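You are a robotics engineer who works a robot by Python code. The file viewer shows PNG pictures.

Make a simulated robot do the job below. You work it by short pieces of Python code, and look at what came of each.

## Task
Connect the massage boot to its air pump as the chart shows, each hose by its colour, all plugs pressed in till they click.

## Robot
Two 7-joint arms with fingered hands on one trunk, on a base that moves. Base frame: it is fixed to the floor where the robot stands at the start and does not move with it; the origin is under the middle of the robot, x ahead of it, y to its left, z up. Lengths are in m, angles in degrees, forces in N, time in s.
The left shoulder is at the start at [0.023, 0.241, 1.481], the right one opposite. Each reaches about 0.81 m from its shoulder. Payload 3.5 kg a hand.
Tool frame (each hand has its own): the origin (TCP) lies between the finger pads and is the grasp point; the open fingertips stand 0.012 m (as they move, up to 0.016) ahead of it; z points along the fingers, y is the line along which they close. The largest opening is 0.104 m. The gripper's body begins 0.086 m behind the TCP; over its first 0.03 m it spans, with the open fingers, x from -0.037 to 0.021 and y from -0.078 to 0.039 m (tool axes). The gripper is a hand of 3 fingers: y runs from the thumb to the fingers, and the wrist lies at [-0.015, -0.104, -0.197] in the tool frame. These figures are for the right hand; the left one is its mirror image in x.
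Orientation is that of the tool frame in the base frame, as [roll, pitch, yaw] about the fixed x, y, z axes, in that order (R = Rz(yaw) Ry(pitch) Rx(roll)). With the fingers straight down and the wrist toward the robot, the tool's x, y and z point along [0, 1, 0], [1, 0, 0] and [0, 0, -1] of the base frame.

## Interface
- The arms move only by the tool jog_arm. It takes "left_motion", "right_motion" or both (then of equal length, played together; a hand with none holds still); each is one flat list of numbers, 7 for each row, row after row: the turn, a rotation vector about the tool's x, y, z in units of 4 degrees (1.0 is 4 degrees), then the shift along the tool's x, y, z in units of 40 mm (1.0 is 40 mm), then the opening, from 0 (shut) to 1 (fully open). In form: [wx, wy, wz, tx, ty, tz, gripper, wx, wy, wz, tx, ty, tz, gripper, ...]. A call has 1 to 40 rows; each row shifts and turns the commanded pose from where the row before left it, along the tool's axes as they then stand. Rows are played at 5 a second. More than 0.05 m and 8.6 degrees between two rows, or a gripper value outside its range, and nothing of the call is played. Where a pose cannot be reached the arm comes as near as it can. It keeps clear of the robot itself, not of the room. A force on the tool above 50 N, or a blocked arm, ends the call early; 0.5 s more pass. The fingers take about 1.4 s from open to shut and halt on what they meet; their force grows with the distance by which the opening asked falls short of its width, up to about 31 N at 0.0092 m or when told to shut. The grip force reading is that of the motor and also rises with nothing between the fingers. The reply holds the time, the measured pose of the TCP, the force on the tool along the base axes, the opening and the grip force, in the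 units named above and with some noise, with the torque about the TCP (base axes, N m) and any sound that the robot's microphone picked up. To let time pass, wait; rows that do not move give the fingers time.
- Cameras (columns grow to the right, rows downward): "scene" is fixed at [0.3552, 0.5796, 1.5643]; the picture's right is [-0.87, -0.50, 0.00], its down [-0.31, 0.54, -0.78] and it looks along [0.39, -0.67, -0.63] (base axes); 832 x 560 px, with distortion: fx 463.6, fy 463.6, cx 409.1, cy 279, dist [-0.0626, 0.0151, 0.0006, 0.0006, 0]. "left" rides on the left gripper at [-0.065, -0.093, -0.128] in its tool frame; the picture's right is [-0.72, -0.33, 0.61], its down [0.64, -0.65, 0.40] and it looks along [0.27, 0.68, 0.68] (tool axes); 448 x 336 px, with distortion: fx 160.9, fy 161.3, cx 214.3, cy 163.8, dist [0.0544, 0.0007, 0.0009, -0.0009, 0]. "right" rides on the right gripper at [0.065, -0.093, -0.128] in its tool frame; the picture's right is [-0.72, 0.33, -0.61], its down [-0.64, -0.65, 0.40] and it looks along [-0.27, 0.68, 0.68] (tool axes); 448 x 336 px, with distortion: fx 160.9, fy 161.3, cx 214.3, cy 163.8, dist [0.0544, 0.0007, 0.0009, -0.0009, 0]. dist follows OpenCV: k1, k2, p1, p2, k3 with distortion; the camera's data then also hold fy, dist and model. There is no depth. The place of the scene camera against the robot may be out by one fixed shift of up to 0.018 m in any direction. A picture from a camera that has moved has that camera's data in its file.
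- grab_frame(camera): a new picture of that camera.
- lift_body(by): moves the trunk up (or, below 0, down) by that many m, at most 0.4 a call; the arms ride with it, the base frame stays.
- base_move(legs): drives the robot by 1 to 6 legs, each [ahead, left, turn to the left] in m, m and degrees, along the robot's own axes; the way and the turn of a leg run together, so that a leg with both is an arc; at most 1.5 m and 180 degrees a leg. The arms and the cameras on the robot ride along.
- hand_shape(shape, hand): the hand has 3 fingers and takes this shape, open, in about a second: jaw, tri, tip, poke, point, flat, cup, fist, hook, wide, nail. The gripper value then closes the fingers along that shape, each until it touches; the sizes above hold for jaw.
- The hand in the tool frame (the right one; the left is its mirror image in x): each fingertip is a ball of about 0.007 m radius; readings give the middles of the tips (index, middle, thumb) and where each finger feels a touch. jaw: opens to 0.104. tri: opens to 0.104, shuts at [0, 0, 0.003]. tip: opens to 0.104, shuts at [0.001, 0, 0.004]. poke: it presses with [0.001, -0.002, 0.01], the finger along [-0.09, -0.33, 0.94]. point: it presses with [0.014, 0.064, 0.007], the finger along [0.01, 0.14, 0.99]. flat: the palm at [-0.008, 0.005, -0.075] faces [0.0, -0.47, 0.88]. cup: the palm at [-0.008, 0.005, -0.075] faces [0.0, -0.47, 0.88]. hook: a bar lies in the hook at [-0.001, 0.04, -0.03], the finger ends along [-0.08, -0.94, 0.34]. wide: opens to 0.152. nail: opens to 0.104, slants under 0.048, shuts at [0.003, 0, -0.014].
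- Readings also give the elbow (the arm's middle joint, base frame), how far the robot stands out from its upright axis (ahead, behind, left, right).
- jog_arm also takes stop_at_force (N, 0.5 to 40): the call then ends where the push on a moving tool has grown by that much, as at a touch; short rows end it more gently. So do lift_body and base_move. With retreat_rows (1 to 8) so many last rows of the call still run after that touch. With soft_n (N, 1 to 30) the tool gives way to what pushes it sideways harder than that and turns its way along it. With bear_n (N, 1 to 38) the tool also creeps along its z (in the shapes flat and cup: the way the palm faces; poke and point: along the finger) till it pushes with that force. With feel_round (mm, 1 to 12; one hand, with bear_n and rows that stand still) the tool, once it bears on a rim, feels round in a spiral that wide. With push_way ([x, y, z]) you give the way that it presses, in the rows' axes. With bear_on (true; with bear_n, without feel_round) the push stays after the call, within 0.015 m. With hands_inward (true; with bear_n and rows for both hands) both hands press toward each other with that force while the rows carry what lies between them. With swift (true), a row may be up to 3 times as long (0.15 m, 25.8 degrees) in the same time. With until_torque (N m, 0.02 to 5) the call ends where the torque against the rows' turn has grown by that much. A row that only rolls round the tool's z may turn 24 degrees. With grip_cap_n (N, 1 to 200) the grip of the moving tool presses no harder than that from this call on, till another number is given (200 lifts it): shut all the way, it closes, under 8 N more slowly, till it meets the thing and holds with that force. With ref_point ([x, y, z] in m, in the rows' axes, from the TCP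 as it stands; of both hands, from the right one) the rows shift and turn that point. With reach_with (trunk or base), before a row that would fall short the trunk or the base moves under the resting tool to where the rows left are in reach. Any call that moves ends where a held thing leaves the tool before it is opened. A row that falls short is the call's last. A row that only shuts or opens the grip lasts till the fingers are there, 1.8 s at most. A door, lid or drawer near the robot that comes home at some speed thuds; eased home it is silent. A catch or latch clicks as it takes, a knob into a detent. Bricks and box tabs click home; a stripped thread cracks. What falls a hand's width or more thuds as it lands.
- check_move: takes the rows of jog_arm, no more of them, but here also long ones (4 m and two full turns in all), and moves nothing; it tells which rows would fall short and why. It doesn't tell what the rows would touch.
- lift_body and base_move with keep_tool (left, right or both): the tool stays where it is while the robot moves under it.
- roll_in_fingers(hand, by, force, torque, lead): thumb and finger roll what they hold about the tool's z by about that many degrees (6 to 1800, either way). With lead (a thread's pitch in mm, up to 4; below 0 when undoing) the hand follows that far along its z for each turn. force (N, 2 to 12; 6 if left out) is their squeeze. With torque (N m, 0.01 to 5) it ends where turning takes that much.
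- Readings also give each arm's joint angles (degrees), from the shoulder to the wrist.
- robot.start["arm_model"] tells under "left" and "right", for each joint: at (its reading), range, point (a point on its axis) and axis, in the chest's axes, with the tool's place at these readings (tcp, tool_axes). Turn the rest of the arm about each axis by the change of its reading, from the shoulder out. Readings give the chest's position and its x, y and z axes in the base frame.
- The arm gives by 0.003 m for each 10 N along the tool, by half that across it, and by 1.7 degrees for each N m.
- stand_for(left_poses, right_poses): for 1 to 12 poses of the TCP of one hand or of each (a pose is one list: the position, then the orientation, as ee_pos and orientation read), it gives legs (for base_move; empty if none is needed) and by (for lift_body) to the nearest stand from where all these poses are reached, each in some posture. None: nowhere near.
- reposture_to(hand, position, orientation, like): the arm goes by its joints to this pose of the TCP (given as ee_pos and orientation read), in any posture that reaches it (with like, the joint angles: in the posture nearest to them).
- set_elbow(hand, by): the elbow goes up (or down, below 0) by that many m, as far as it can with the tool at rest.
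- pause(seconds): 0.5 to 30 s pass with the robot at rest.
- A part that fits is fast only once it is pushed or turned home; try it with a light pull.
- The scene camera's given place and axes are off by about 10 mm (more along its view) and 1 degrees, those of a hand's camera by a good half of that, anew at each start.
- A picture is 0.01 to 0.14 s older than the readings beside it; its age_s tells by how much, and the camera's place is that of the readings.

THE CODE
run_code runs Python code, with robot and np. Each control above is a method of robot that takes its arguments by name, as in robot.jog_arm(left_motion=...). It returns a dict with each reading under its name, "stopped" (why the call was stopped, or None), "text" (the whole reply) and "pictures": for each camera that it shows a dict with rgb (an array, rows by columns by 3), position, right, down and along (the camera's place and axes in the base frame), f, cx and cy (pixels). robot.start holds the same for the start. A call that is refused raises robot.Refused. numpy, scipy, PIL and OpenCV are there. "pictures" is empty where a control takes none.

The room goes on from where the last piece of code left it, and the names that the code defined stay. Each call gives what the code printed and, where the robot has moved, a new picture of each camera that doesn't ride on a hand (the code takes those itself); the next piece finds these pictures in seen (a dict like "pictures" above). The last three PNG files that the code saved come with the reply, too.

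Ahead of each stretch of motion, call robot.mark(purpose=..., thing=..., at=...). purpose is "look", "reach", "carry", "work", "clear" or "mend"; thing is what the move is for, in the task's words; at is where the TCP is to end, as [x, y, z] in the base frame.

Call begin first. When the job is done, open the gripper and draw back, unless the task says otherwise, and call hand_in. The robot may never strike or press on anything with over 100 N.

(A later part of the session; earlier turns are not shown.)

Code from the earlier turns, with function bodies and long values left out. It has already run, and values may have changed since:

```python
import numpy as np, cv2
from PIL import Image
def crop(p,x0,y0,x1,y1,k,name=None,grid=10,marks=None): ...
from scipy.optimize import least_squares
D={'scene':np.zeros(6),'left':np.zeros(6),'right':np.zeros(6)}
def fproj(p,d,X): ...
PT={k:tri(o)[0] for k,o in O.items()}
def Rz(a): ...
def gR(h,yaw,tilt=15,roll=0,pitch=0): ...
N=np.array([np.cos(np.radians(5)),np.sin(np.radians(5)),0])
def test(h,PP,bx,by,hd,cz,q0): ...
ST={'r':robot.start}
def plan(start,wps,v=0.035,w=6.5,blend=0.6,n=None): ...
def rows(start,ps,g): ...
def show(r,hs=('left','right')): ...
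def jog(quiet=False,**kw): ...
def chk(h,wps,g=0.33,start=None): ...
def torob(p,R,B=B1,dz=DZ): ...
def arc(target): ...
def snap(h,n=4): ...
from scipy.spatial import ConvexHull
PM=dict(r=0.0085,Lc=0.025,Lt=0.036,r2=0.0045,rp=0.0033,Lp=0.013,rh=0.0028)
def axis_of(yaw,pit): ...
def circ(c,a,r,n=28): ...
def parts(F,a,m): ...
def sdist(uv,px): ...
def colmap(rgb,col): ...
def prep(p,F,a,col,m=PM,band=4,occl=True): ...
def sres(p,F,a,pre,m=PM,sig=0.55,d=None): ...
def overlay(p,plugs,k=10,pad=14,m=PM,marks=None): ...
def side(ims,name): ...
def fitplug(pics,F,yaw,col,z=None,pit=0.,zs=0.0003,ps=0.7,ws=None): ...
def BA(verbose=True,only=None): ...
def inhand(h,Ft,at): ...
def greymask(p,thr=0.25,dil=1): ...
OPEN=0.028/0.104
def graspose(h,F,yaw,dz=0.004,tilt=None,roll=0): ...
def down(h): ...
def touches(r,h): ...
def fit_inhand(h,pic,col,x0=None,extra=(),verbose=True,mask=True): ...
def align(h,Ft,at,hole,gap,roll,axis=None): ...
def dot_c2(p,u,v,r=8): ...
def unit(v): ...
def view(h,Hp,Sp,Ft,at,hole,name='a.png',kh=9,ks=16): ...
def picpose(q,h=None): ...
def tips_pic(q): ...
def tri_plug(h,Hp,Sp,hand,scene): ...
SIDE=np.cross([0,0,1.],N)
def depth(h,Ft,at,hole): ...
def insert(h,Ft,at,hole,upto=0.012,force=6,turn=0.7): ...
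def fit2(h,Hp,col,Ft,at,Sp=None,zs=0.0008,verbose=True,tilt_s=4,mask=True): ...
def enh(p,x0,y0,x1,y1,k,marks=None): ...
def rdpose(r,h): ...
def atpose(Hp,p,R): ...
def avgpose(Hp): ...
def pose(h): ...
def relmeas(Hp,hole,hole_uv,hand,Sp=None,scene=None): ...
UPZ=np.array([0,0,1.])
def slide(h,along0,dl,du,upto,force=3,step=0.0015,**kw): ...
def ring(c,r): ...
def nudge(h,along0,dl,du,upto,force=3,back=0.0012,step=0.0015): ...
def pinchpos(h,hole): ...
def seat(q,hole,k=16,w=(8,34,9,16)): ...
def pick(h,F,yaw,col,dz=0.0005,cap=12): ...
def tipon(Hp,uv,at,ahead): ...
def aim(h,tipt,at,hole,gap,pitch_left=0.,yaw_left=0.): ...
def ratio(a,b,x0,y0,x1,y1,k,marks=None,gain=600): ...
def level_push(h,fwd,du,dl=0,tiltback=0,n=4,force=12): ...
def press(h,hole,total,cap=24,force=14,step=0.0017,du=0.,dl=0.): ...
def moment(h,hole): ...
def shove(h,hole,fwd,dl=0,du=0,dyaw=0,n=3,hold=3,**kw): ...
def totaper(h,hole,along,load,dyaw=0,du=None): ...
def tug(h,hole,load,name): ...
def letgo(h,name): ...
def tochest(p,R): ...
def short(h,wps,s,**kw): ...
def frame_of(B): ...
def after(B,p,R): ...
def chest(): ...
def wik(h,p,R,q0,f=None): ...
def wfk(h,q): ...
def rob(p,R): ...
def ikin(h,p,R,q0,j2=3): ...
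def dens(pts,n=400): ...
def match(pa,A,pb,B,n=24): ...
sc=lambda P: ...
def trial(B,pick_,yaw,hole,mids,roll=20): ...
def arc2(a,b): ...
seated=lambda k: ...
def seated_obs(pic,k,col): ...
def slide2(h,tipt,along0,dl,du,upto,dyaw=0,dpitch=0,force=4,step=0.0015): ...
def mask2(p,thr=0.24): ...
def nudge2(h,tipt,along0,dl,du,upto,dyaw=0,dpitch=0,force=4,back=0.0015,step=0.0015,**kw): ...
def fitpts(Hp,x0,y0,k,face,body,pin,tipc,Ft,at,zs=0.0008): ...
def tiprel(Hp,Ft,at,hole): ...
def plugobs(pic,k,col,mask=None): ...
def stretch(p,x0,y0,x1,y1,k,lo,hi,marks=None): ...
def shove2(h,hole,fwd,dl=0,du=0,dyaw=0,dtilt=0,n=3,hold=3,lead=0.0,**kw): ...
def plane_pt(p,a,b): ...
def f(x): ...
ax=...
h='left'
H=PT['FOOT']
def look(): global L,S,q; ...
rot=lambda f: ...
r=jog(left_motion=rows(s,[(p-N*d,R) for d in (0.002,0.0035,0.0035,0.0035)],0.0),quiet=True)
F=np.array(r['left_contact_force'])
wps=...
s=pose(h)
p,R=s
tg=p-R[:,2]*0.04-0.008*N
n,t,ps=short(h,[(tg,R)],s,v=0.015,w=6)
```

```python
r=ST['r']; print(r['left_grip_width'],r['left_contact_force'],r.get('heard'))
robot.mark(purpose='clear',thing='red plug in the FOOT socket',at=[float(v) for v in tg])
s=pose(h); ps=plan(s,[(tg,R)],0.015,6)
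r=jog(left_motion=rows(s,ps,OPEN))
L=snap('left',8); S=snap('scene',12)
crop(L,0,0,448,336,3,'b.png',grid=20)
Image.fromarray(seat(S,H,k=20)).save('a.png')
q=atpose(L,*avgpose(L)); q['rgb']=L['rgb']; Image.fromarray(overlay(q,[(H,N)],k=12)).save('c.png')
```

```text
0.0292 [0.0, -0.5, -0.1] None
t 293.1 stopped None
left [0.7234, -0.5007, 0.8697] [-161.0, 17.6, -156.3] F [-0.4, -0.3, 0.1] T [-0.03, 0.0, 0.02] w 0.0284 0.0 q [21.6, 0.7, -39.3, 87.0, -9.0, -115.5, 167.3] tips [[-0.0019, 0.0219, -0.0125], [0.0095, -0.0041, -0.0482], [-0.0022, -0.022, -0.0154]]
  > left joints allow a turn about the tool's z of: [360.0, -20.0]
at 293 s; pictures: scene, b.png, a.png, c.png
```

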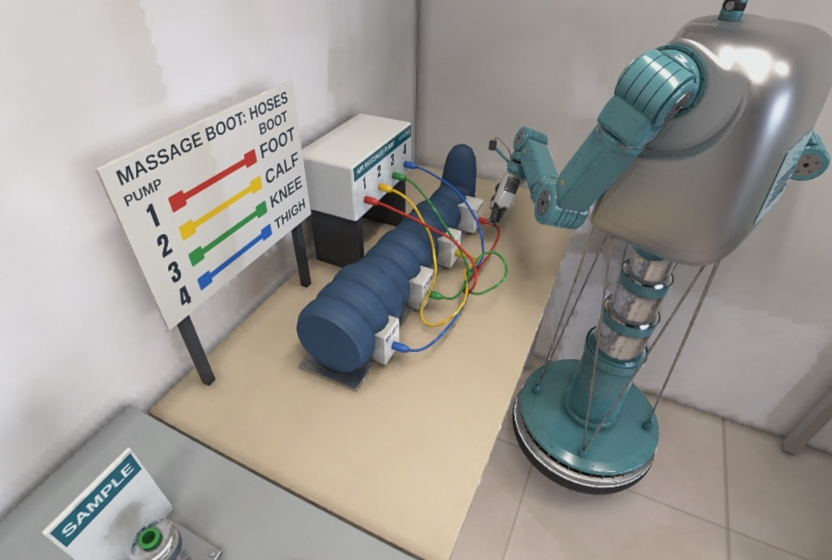

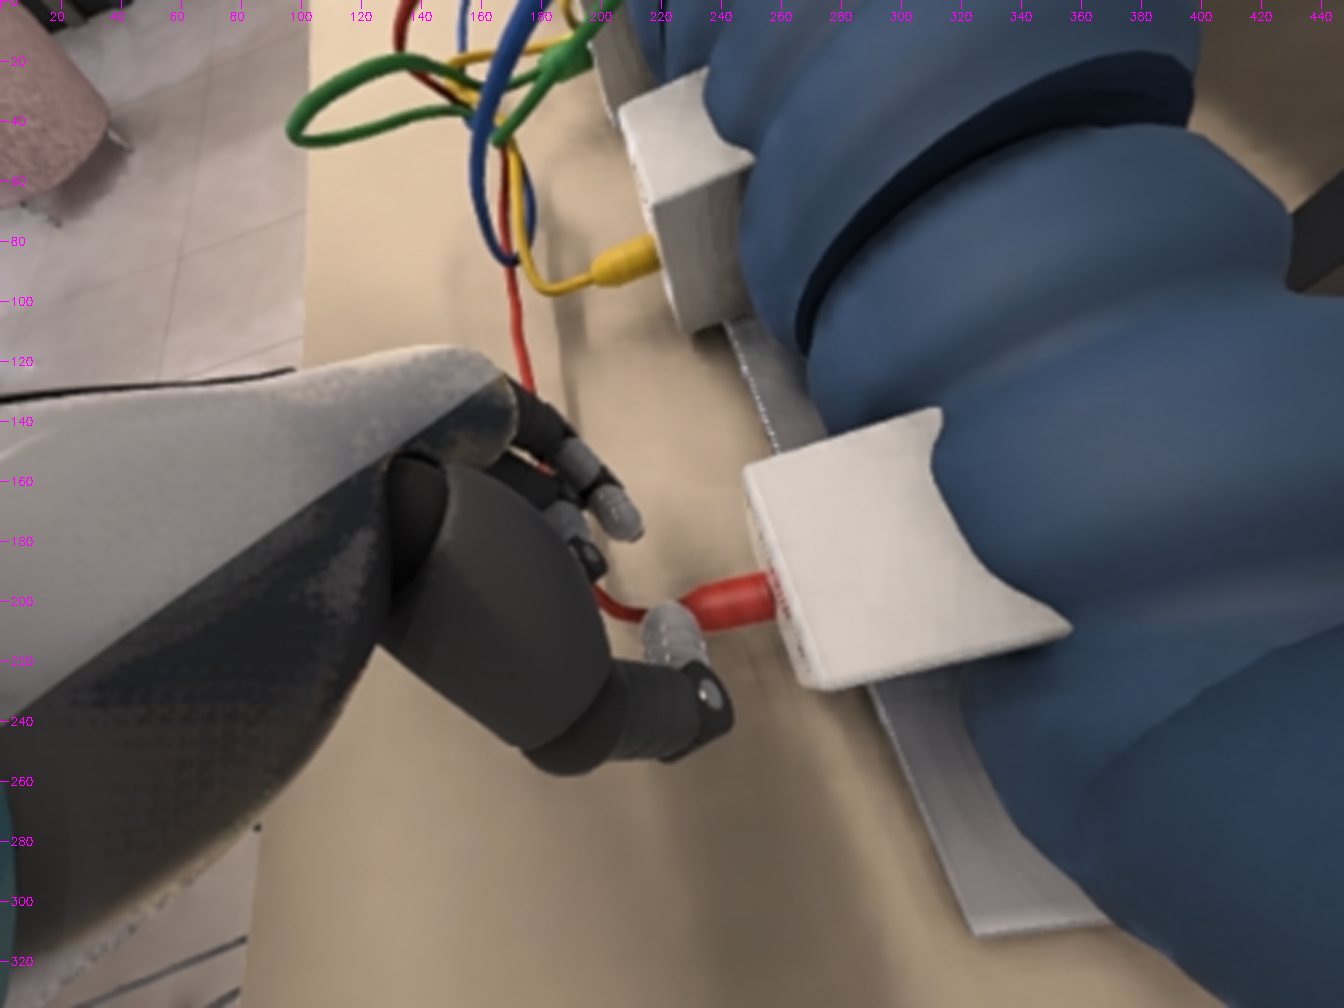

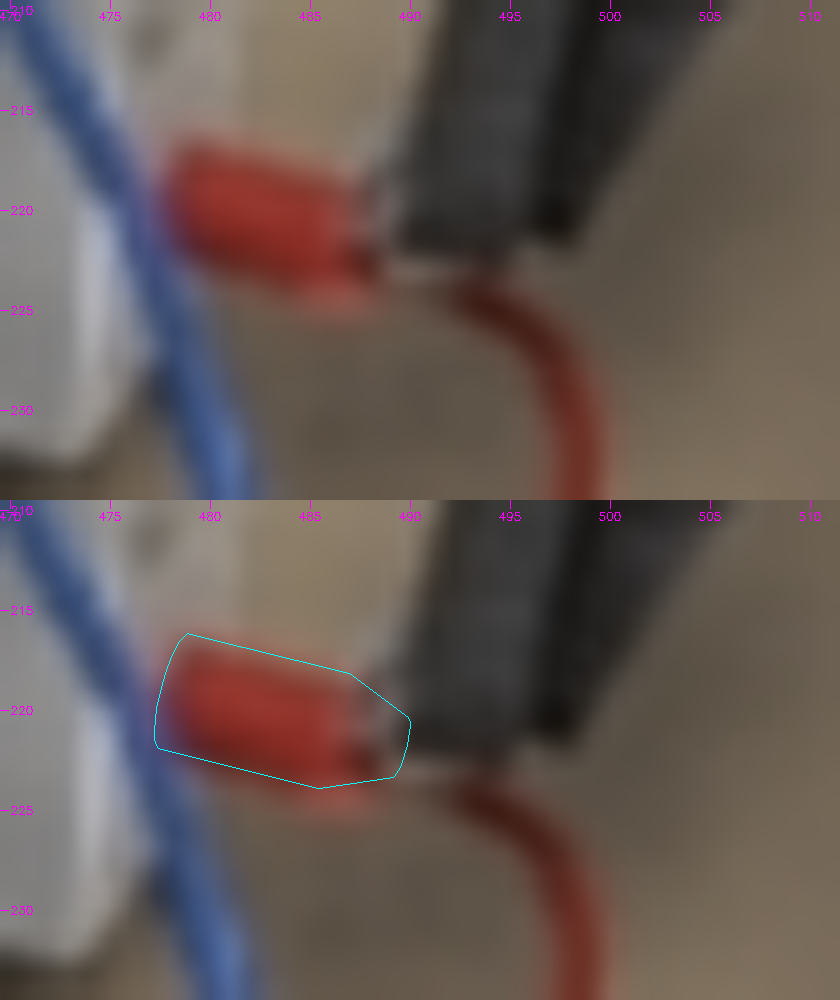

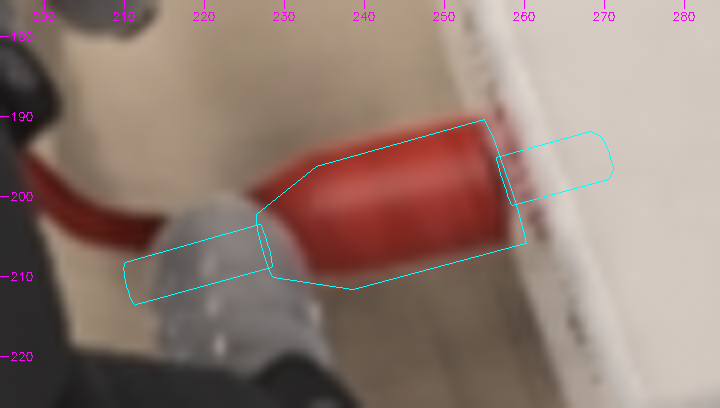

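```python
L=snap('left',16)
Image.fromarray(np.hstack([crop(L,185,65,235,105,12,grid=10),crop(L,165,0,215,40,12,grid=10)])).save('c.png')
p,R=pose(h)
robot.mark(purpose='clear',thing='hoses and massage boot',at=[float(v) for v in p+[0,0,0.2]])
r=robot.lift_body(by=0.2); ST['r']=r; print(r['text'])
L=snap('left',12); S=snap('scene',16)
crop(L,0,0,448,336,3,'b.png',grid=20)
crop(S,340,140,540,370,5,'a.png',grid=20)
```

```text
clock: 296.0
left_ee_pos: [0.7252, -0.5006, 1.0685]
left_orientation: [-160.9, 17.5, -156.3]
left_contact_force: [-0.1, 0.2, 0.1]
left_ft_torque: [0.0, 0.02, 0.03]
left_grip_width: 0.0284
left_grasp_force: 0.1
left_shape: nail
left_fingertips: [[-0.0019, 0.0219, -0.0125], [0.0095, -0.0041, -0.0482], [-0.0022, -0.022, -0.0154]]
left_joint angles: [21.5, -0.4, -38.4, 82.3, -8.7, -113.2, 166.5]
left_elbow: [0.5043, -0.3369, 1.2594]
right_ee_pos: [0.3982, -0.7783, 1.0687]
right_orientation: [-170.1, 0.0, 62.3]
right_contact_force: [0.5, 0.0, 0.2]
right_ft_torque: [0.02, -0.01, 0.01]
right_grip_width: 0.029
right_grasp_force: 0.1
right_shape: nail
right_fingertips: [[0.0022, 0.0219, -0.0131], [-0.0072, -0.0031, -0.0467], [0.0023, -0.0218, -0.014]]
right_joint angles: [-42.8, 10.1, -6.3, 137.2, -7.5, -68.1, 23.5]
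right_elbow: [0.0513, -0.7275, 1.2921]
trunk travel left (down, up): [-0.624, 0.13]
robot x, y, heading: [0.2937, -0.4973, -17.5]
stands out: [0.474, 0.24, 0.304, 0.345]
chest position: [0.2936, -0.5009, 1.5293]
chest axes: [[0.9532, -0.3023, -0.0037], [0.3023, 0.9532, 0.0], [0.0036, -0.0011, 1.0]]
at 296 s; pictures: scene, c.png, b.png, a.png
```

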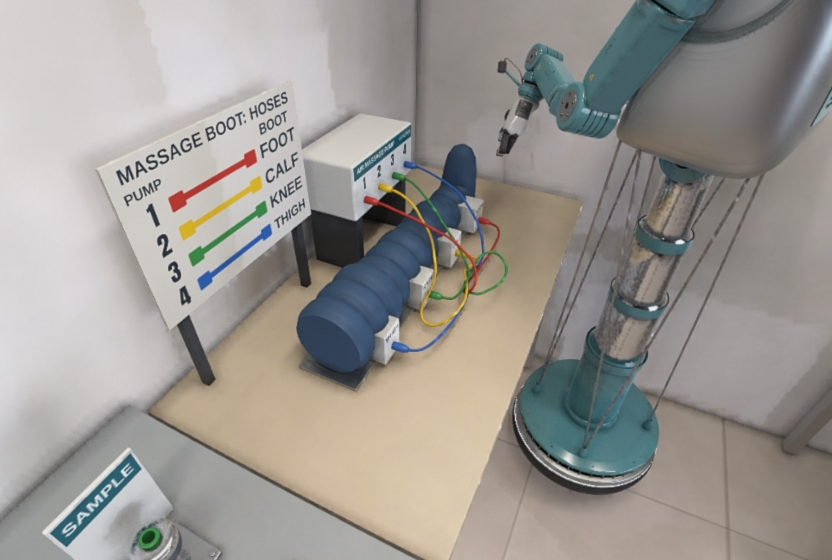

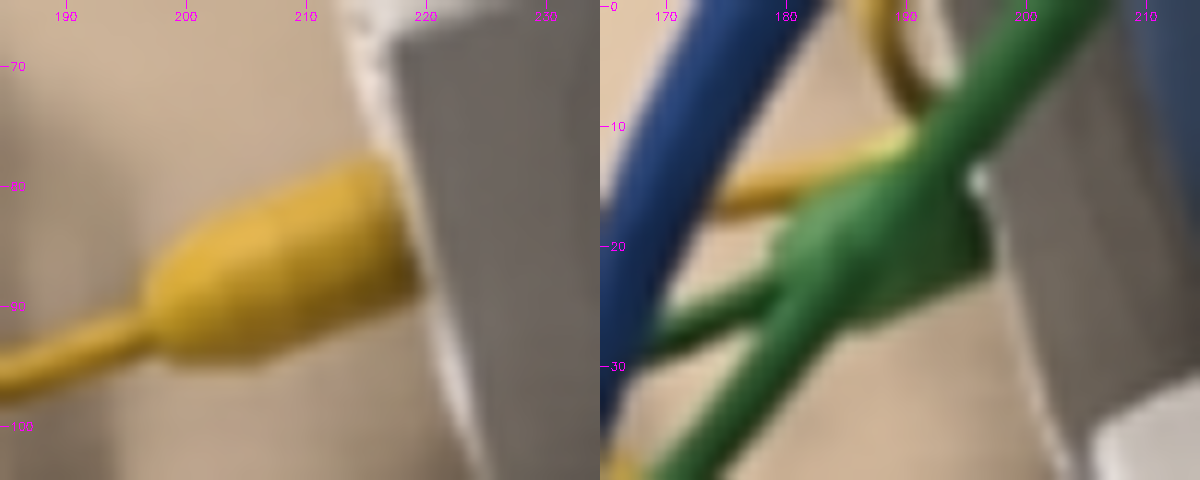

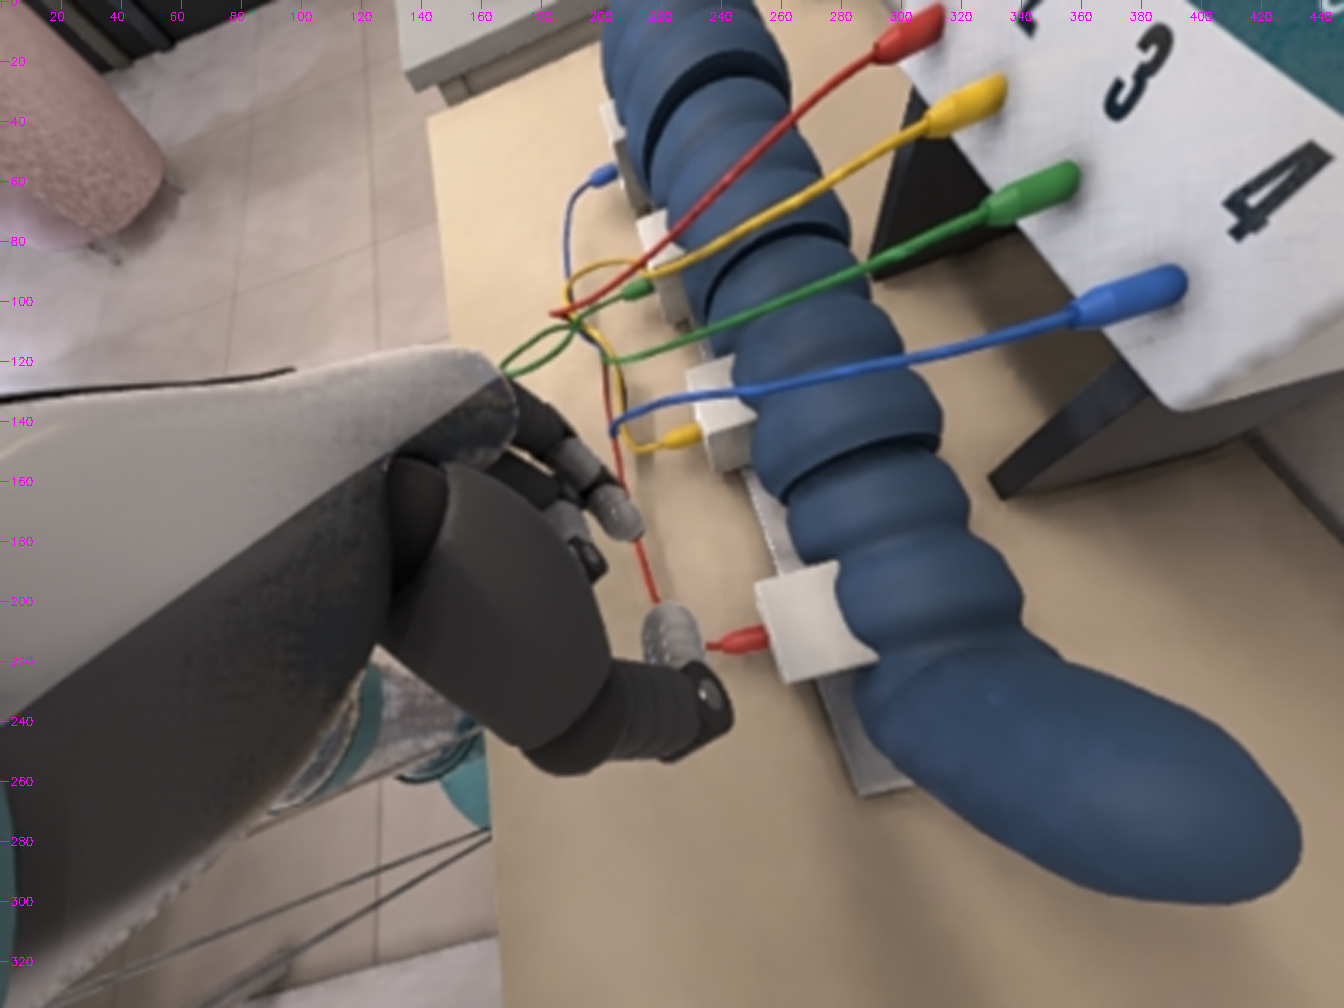

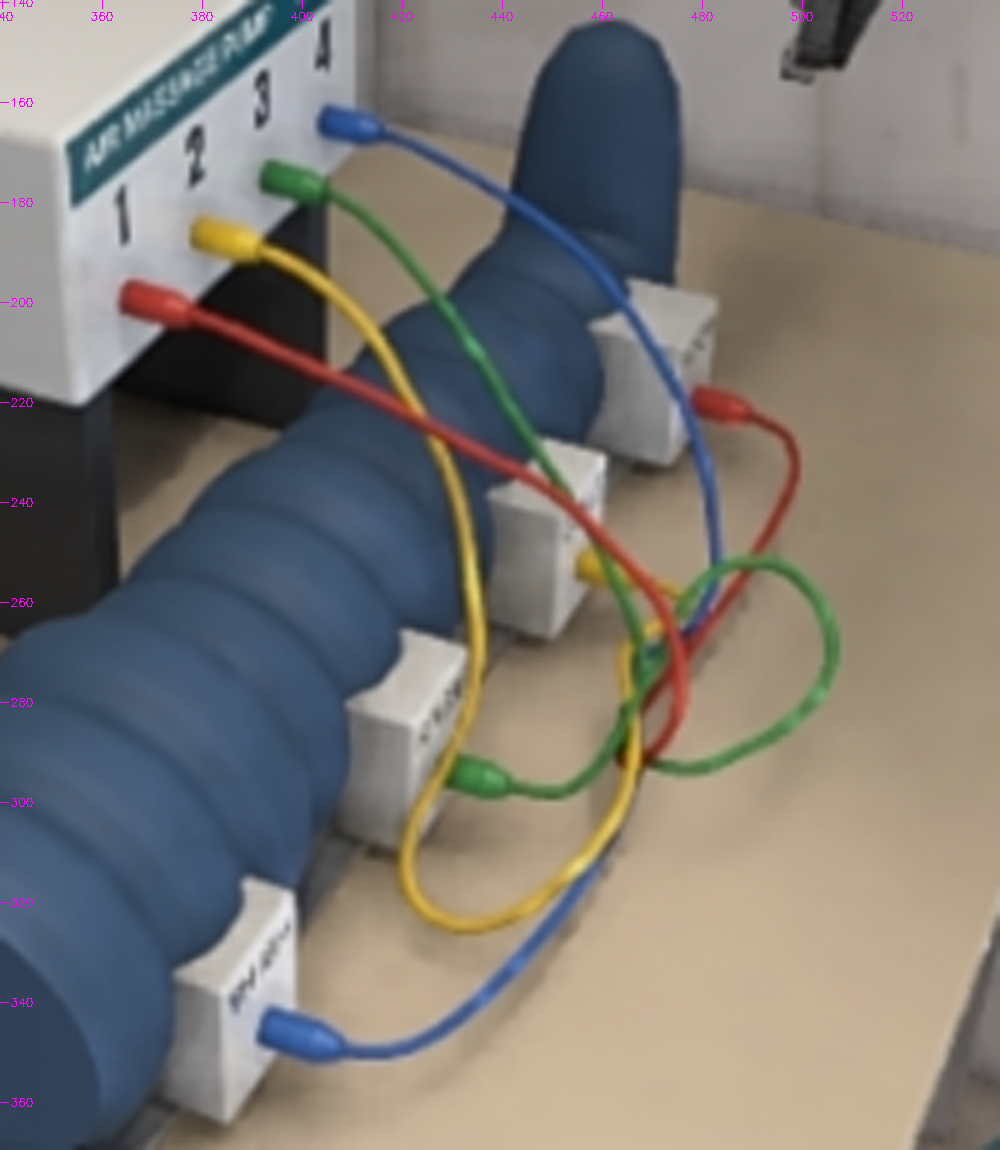

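```python
S=snap('scene',24); L=snap('left',20)
ims=[seat(S,PT[k],k=12,w=(6,22,7,11)) for k in ('P1','P2','P3','P4')]
ims2=[seat(S,PT[k],k=12,w=(6,22,7,11)) for k in ('THIGH','KNEE','CALF','FOOT')]
Image.fromarray(np.vstack([np.hstack(ims),np.hstack(ims2)])).save('a.png')
q=atpose(L,*avgpose(L)); q['rgb']=L['rgb']
def seatL(k,kk=8,w=(44,12,14,22)):
    c=fproj(q,D['left'],PT[k]).astype(int); x0,y0=c[0]-w[0],max(c[1]-w[2],0); im=crop(q,x0,y0,x0+w[0]+w[1],y0+w[2]+w[3],kk,grid=10)
    uv=fproj(q,D['left'],parts(PT[k],N,PM)[0]); cv2.polylines(im,[np.round((uv[ConvexHull(uv).vertices]-[x0,y0]+0.5)*kk).astype(np.int32)],True,(0,255,255),1); return im
Image.fromarray(np.vstack([np.hstack([seatL(k,10) for k in ks]) for ks in (('P1','P2'),('P3','P4'))])).save('b.png')
Image.fromarray(np.vstack([np.hstack([seatL(k,16,(24,8,8,12)) for k in ks]) for ks in (('THIGH','KNEE'),('CALF','FOOT'))])).save('c.png')
```

```text
at 296 s; pictures: a.png, b.png, c.png
```

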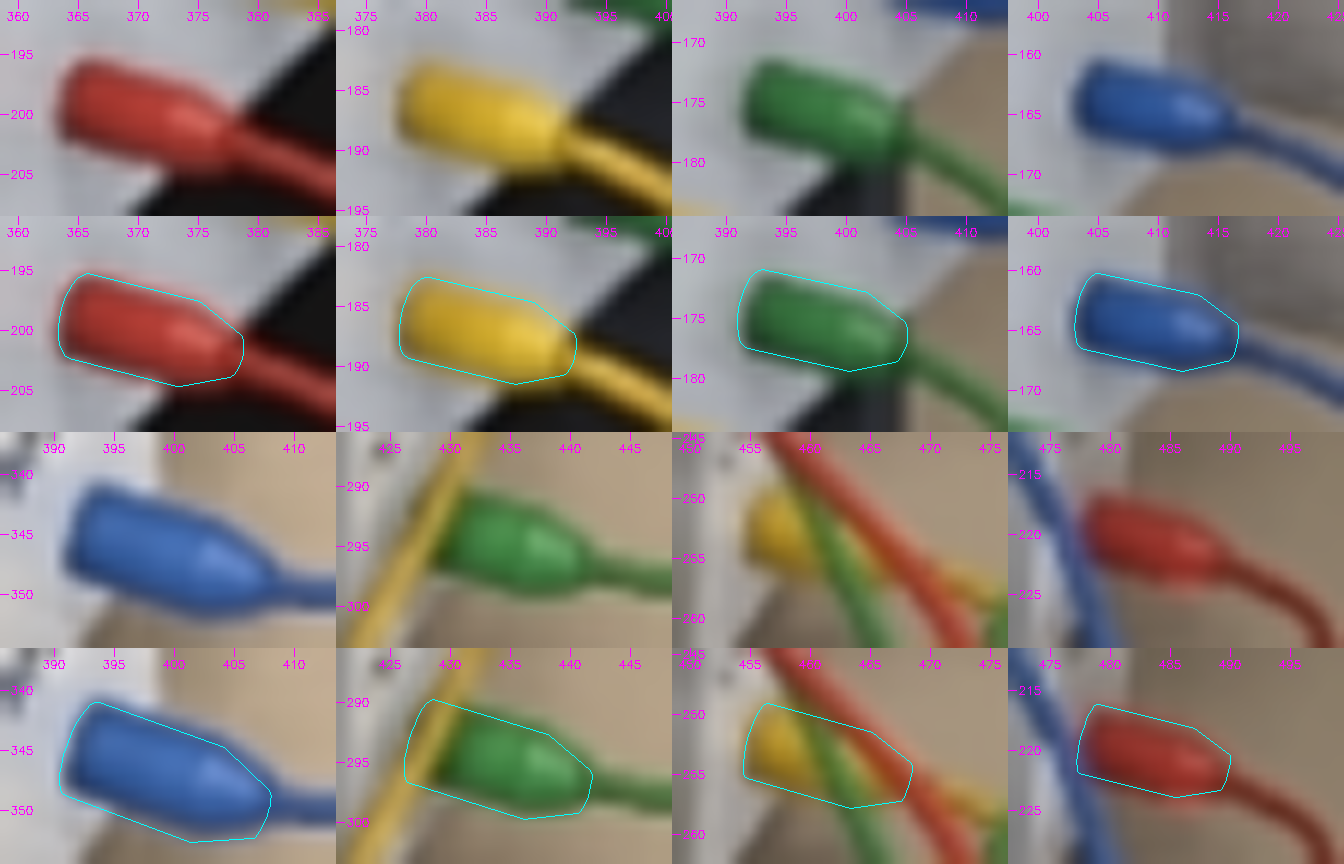

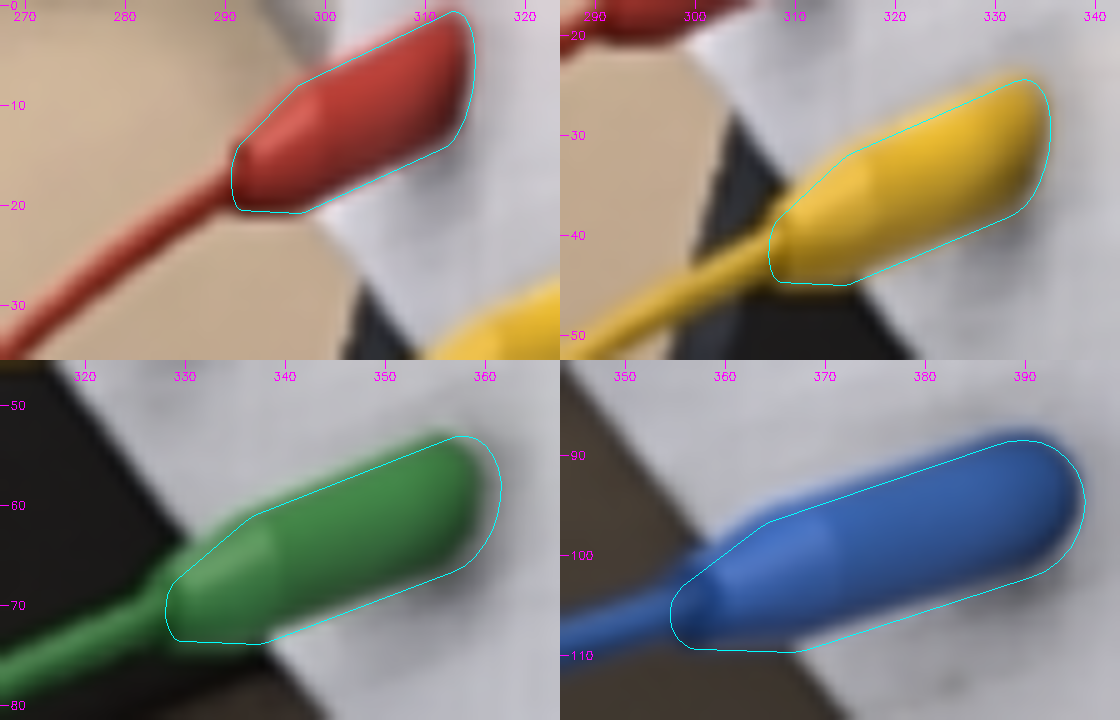

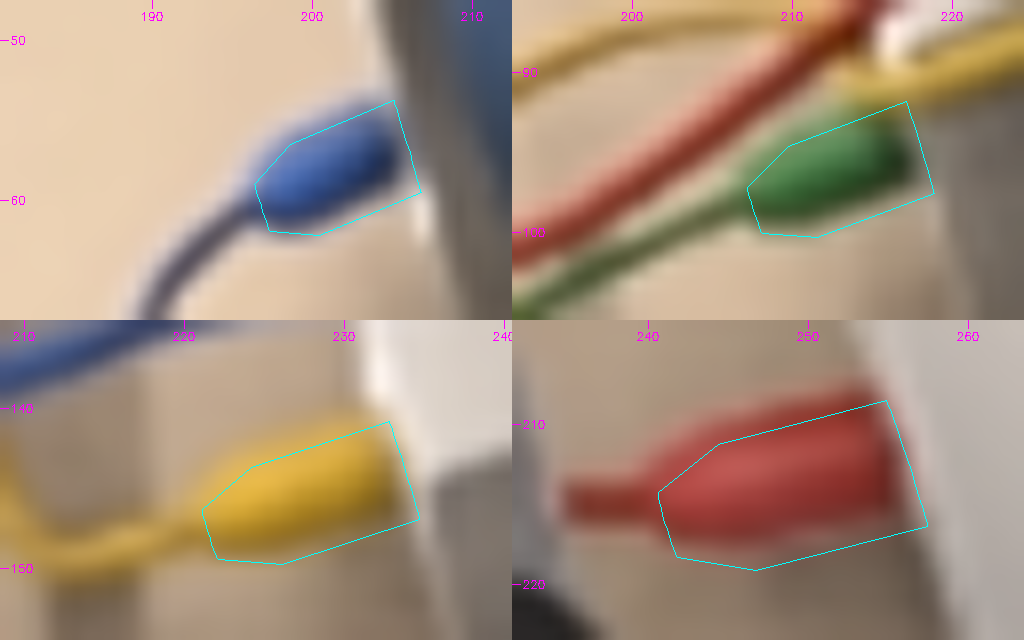

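```python
def fitseat(pic,k,col):
    Hh=PT[k]; x=np.zeros(4)
    def FA(x): return Hh+x[0]*1e-3*N+x[1]*1e-3*UPZ, axis_of(5+x[2],x[3])
    pic=dict(pic); pic.pop('mask',None)
    for it in range(3):
        F,a=FA(x); pre=prep(pic,F,a,col,band=3)
        def f(x):
            F,a=FA(x); return np.r_[sres(pic,F,a,pre,sig=[0.9,0.6,0.55][it]),x[2]/8,x[3]/8]
        x=least_squares(f,x,x_scale=[1,1,2,2]).x
    return x
for nm,pic in (('hand',q),('scene',S)):
    for k,col in (('P1','r'),('P2','y'),('P3','g'),('P4','b')):
        d=fproj(pic,D[pic['cam']],PT[k]+0.001*N)-fproj(pic,D[pic['cam']],PT[k])
        print(nm,k,np.round(fitseat(pic,k,col),2),'px/mm',np.round(d,2))
# brightness profiles along each plug's axis, across its front rim
import matplotlib; matplotlib.use('Agg'); import matplotlib.pyplot as plt
from scipy.ndimage import map_coordinates
fig,ax=plt.subplots(1,2,figsize=(13,5))
for j,pic in enumerate((q,S)):
    for k,col in (('P1','r'),('P2','y'),('P3','g'),('P4','b')):
        cam=np.array(pic['position']); v=PT[k]-cam; v-=N*(v@N); v=unit(v)
        ts=np.linspace(-8,8,65); uv=fproj(pic,D[pic['cam']],PT[k]-v*PM['r']*-1*0+v*PM['r']+ts[:,None]*1e-3*N)
        g=pic['rgb'].astype(float).min(2); pr=map_coordinates(g,[uv[:,1],uv[:,0]],order=3)
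        ax[j].plot(ts,pr,col,label=k)
    ax[j].grid(); ax[j].legend()
plt.savefig('a.png')
```

```text
hand P1 [-2.22  1.2   3.52  0.55] px/mm [ 0.62 -0.29]
hand P2 [-3.3   1.54 -1.16  4.1 ] px/mm [ 0.7 -0.3]
hand P3 [-4.78  1.85 -2.95  5.15] px/mm [ 0.81 -0.31]
hand P4 [-2.82  2.68 -1.38  0.46] px/mm [ 0.97 -0.32]
scene P1 [-14.8   -1.17   0.02   2.44] px/mm [-0.37 -0.09]
scene P2 [-7.99 -0.83 -1.55  4.92] px/mm [-0.36 -0.09]
scene P3 [-2.73 -0.97 -3.58  3.74] px/mm [-0.35 -0.08]
scene P4 [ 0.86 -0.54 -1.14  0.03] px/mm [-0.34 -0.07]
Traceback (most recent call last):
  File "code198", line 16, in <module>
    import matplotlib; matplotlib.use('Agg'); import matplotlib.pyplot as plt
    ^^^^^^^^^^^^^^^^^
ModuleNotFoundError: No module named 'matplotlib'
at 296 s; pictures: none, as the robot has not moved
```

```python
from scipy.ndimage import map_coordinates
for nm,pic in (('hand',q),('scene',S)):
    for k,col in (('P1','r'),('P2','y'),('P3','g'),('P4','b')):
        cam=np.array(pic['position']); v=PT[k]-cam; v-=N*(v@N); v=unit(v); w=np.cross(N,v); out=[]
        for ang in (-25,0,25):
            rim=PT[k]+PM['r']*(np.cos(np.radians(ang))*v+np.sin(np.radians(ang))*w)
            # the rim that borders on the face as seen from the camera
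            cand=[PT[k]+sg*PM['r']*(np.cos(np.radians(ang))*v+np.sin(np.radians(ang))*w) for sg in (1,-1)]
            dn=fproj(pic,D[pic['cam']],PT[k]+0.001*N)-fproj(pic,D[pic['cam']],PT[k]); rim=max(cand,key=lambda c:fproj(pic,D[pic['cam']],c)@dn)
            W=6 if nm=='hand' else 10
            ts=np.linspace(-W-2,W-2,161); uv=fproj(pic,D[pic['cam']],rim+ts[:,None]*1e-3*N)
            g=pic['rgb'].astype(float)[...,2 if col!='b' else 0]; pr=map_coordinates(g,[uv[:,1],uv[:,0]],order=3)
            lo,hi=pr[:30].mean(),pr[-25:].mean(); i=np.argmax(pr>(lo+hi)/2); out.append(ts[i])
        print(nm,k,np.round(out,2),round(float(np.mean(out)),2))
Image.fromarray(np.vstack([np.hstack([crop(q,*(lambda c:(c[0]-14,max(c[1]-12,0),c[0]+14,max(c[1]-12,0)+26))(fproj(q,D['left'],PT[k]).astype(int)),16,grid=5,marks=[fproj(q,D['left'],PT[k])]) for k in ks]) for ks in (('P1','P2'),('P3','P4'))])).save('a.png')
```

```text
hand P1 [-0.28 -0.43 -0.58] -0.43
hand P2 [-0.05 -0.28 -0.73] -0.35
hand P3 [-1.25 -1.17 -1.48] -1.3
hand P4 [ 0.4  -0.05 -0.43] -0.03
scene P1 [0.38 0.12 0.38] 0.29
scene P2 [0.5  0.62 0.38] 0.5
scene P3 [-0.88 -1.   -1.62] -1.17
scene P4 [ 0.62  0.75 -0.12] 0.42
at 296 s; pictures: a.png
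```

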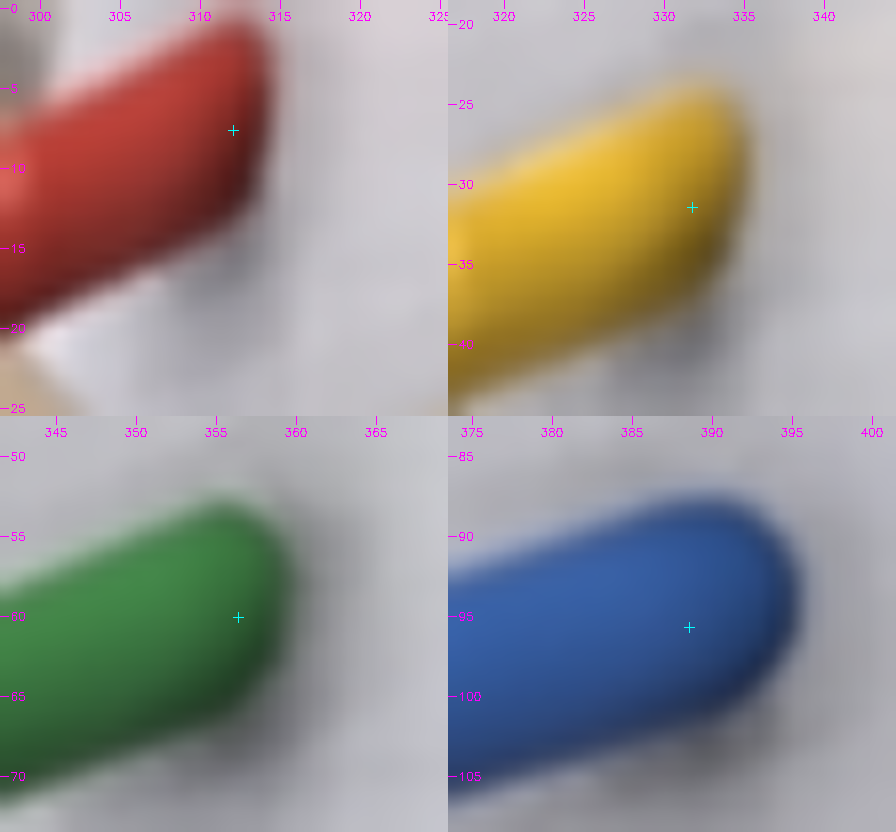

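```python
H=PT['P3']; s=pose(h); ct=np.array([-0.004,-0.0008,-0.014])
# pump's top edge from the scene picture
for z in (1.08,1.09,1.10,1.11,1.12): print(z,fproj(S,D['scene'],np.array([0.9256,-0.151,z])),fproj(S,D['scene'],np.array([0.9256,-0.151,z])-0.298*SIDE))
crop(S,335,115,425,230,8,'a.png',grid=5)
cpin=H-0.021*N+0.001*SIDE+np.array([0,0,-0.0005])
for tilt,roll,yaw in ((25,0,4),(25,8,4),(30,5,4),(22,10,4),(30,10,4)):
    R=gR(h,yaw,tilt,roll); pT=cpin-R@ct; pre=pT-R[:,2]*0.04
    n,t,ps=short(h,[(pre-R[:,2]*0.03-0.02*N,R),(pre,R),(pT,R),(pT+0.01*N,R)],s,v=0.035,w=6)
    cam=pT+R@np.array([-0.065,-0.093,-0.128])
    print(tilt,roll,n,t[:120],len(ps),'TCP',np.round(pT,3),'cam along %.3f z %.3f'%((cam-H)@N,cam[2]))
import re
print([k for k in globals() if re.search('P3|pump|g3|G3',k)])
```

```text
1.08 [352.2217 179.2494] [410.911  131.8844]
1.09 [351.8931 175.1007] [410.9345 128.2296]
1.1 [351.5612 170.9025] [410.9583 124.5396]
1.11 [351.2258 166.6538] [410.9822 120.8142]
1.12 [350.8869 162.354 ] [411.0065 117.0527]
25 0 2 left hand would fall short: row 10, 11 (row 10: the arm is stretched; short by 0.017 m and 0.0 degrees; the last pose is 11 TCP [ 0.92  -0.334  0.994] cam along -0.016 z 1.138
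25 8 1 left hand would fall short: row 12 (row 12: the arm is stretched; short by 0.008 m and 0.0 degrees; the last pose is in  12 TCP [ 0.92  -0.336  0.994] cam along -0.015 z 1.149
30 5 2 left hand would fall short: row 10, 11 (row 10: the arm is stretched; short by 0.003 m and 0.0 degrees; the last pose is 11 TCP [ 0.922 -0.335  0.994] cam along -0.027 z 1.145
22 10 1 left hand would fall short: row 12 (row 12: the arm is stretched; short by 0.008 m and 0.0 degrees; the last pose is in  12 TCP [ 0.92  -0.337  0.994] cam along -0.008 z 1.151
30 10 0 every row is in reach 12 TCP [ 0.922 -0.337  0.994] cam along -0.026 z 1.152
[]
at 296 s; pictures: scene, a.png
```

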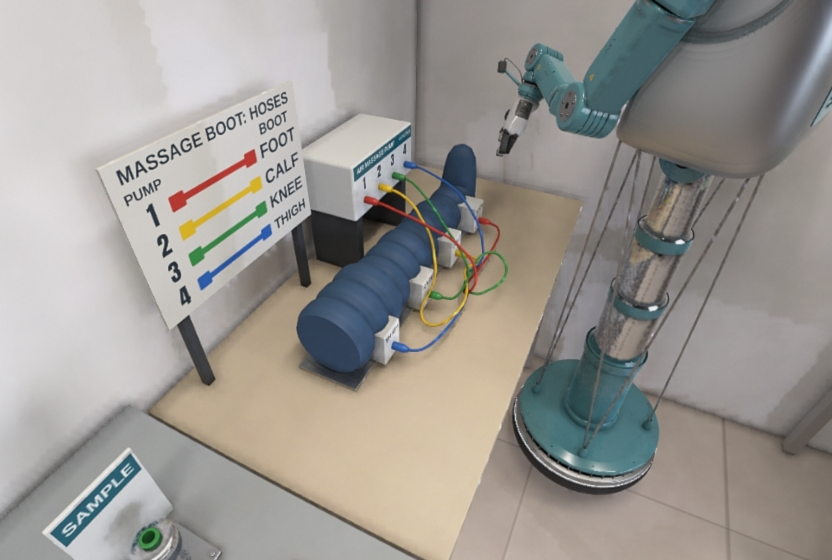

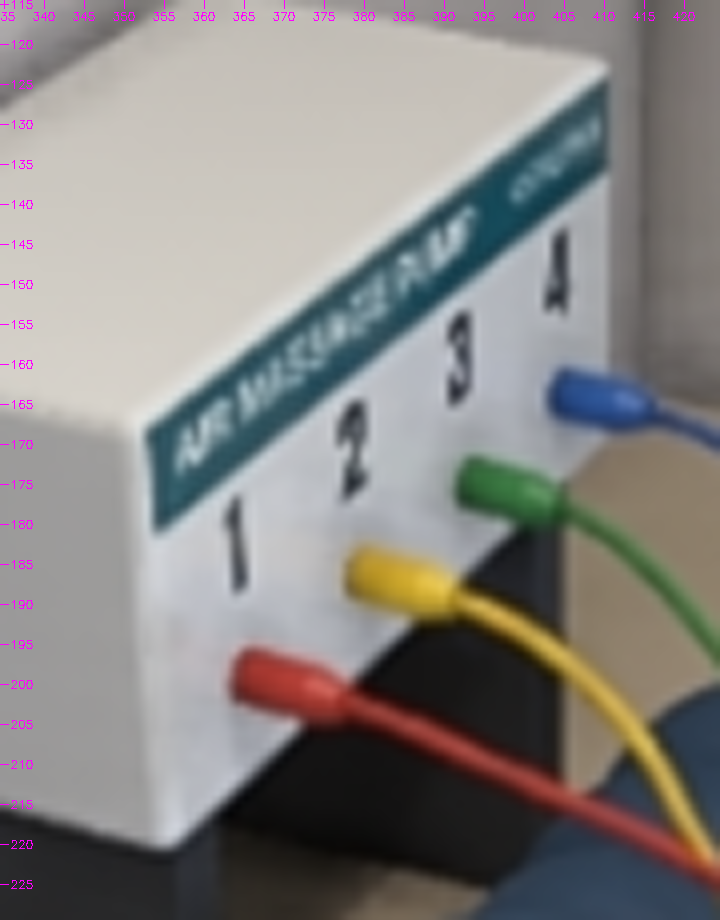

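```python
R=gR(h,4,26,6); pT=cpin-R@ct; pre=pT-R[:,2]*0.04; dz=np.array([0,0,0.07])
n,t,ps=short(h,[(pre+dz,R),(pT+dz,R),(pT+dz+0.025*N,R)],s,v=0.035,w=6); print(n,t)
n,t,ps=short(h,[(pre+dz,R)],s,v=0.04,w=6); print(n,t,len(ps),pre+dz)
if n==0:
    robot.mark(purpose='mend',thing='green plug at pump socket 3, which stands a little proud',at=[float(v) for v in pre])
    r=jog(left_motion=rows(s,ps,OPEN))
    if not r['stopped']:
        r=robot.lift_body(by=-0.07); ST['r']=r; show(r,['left']); print(r['chest position'])
    L=snap('left',12); S=snap('scene',8); q=atpose(L,*avgpose(L)); q['rgb']=L['rgb']
    crop(L,100,60,400,290,4,'b.png',grid=20)
    Image.fromarray(overlay(q,[(H,N)],k=12)).save('c.png')
    print(pinchpos(h,H))
```

```text
0 every row is in reach
0 every row is in reach 9 [ 0.9029 -0.3333  1.1   ]
t 298.3 stopped None
left [0.9022, -0.3327, 1.1021] [-173.3, 25.8, -172.8] F [0.0, -0.3, -0.6] T [-0.03, -0.01, 0.03] w 0.0284 0.1 q [35.7, 19.0, -36.3, 67.9, -4.5, -97.2, 142.8] tips [[-0.0019, 0.0219, -0.0125], [0.0095, -0.0041, -0.0482], [-0.0022, -0.022, -0.0154]]
  > left joints allow a turn about the tool's z of: [360.0, -90.0]
t 299.7 stopped None
left [0.9029, -0.3339, 1.0309] [-173.2, 25.8, -172.8] F [-0.5, -0.5, -0.6] T [0.01, -0.01, -0.03] w 0.0282 0.1 q [28.8, 2.4, -6.3, 69.2, -33.5, -91.1, 124.1] tips [[-0.0019, 0.0219, -0.0125], [0.0095, -0.0041, -0.0482], [-0.0022, -0.022, -0.0154]]
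[0.2951, -0.5025, 1.4602]
[-40.2775   5.2701  34.9698]
at 300 s; pictures: scene, b.png, c.png
```

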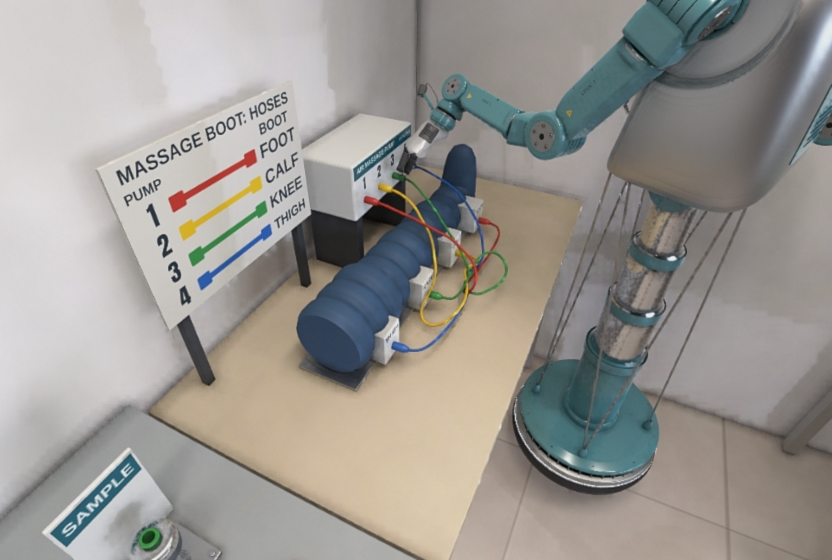

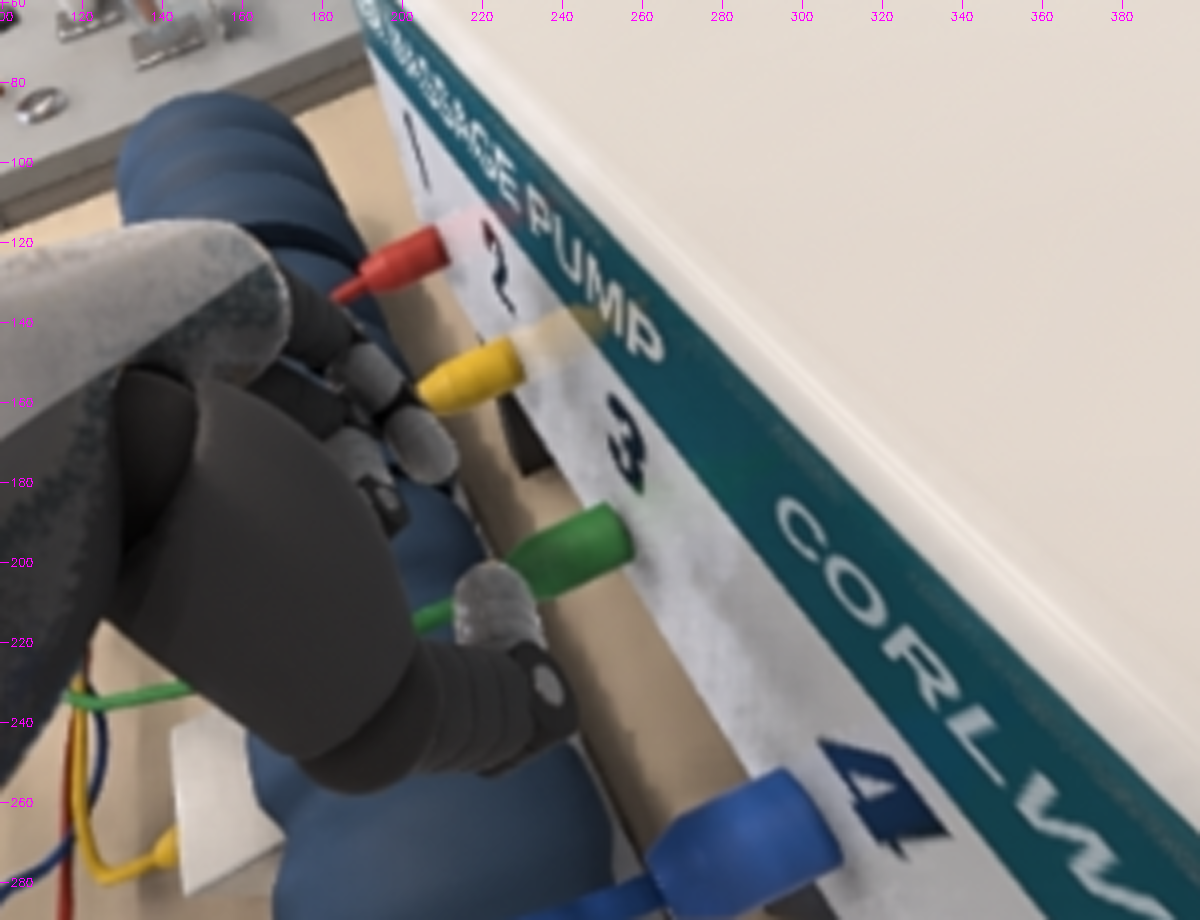

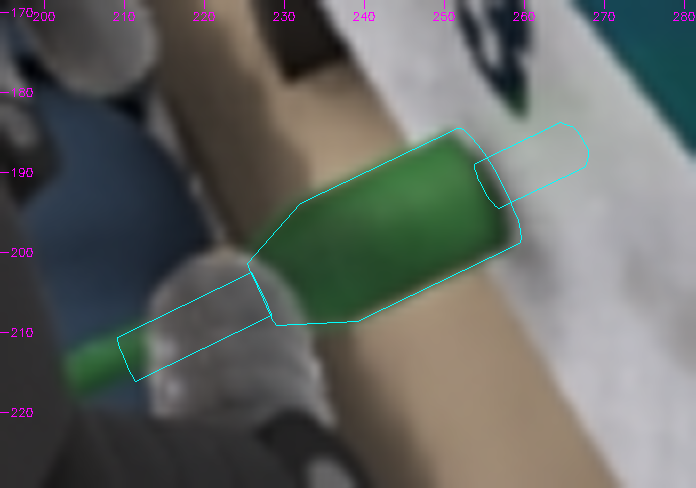

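```python
cpin=H-0.0215*N+0.0008*SIDE+np.array([0,0,0.0]); R=gR(h,4,26,6); pT=cpin-R@ct
s=pose(h); n,t,ps=short(h,[(pT,R)],s,v=0.012,w=6); print(n,t,len(ps))
robot.mark(purpose='reach',thing='green plug at pump socket 3',at=[float(v) for v in pT])
r=jog(left_motion=rows(s,ps,OPEN))
L=snap('left',12); S=snap('scene',12); q=atpose(L,*avgpose(L)); q['rgb']=L['rgb']
crop(L,170,140,280,230,10,'b.png',grid=10)
Image.fromarray(overlay(q,[(H,N)],k=12)).save('c.png'); crop(S,370,145,430,205,14,'a.png',grid=5)
print(pinchpos(h,H))
```

```text
0 every row is in reach 6
t 301.2 stopped None
left [0.9181, -0.3352, 0.9967] [-173.1, 25.8, -172.8] F [-0.1, 0.2, 0.6] T [-0.01, 0.01, 0.01] w 0.0282 0.0 q [33.6, 2.9, -8.5, 54.1, -31.9, -83.0, 130.8] tips [[-0.0019, 0.0219, -0.0125], [0.0095, -0.0041, -0.0482], [-0.0022, -0.022, -0.0154]]
  > left joints allow a turn about the tool's z of: [230.0, -50.0]
[-24.5931   2.1463  -0.0107]
at 301 s; pictures: scene, b.png, c.png, a.png
```

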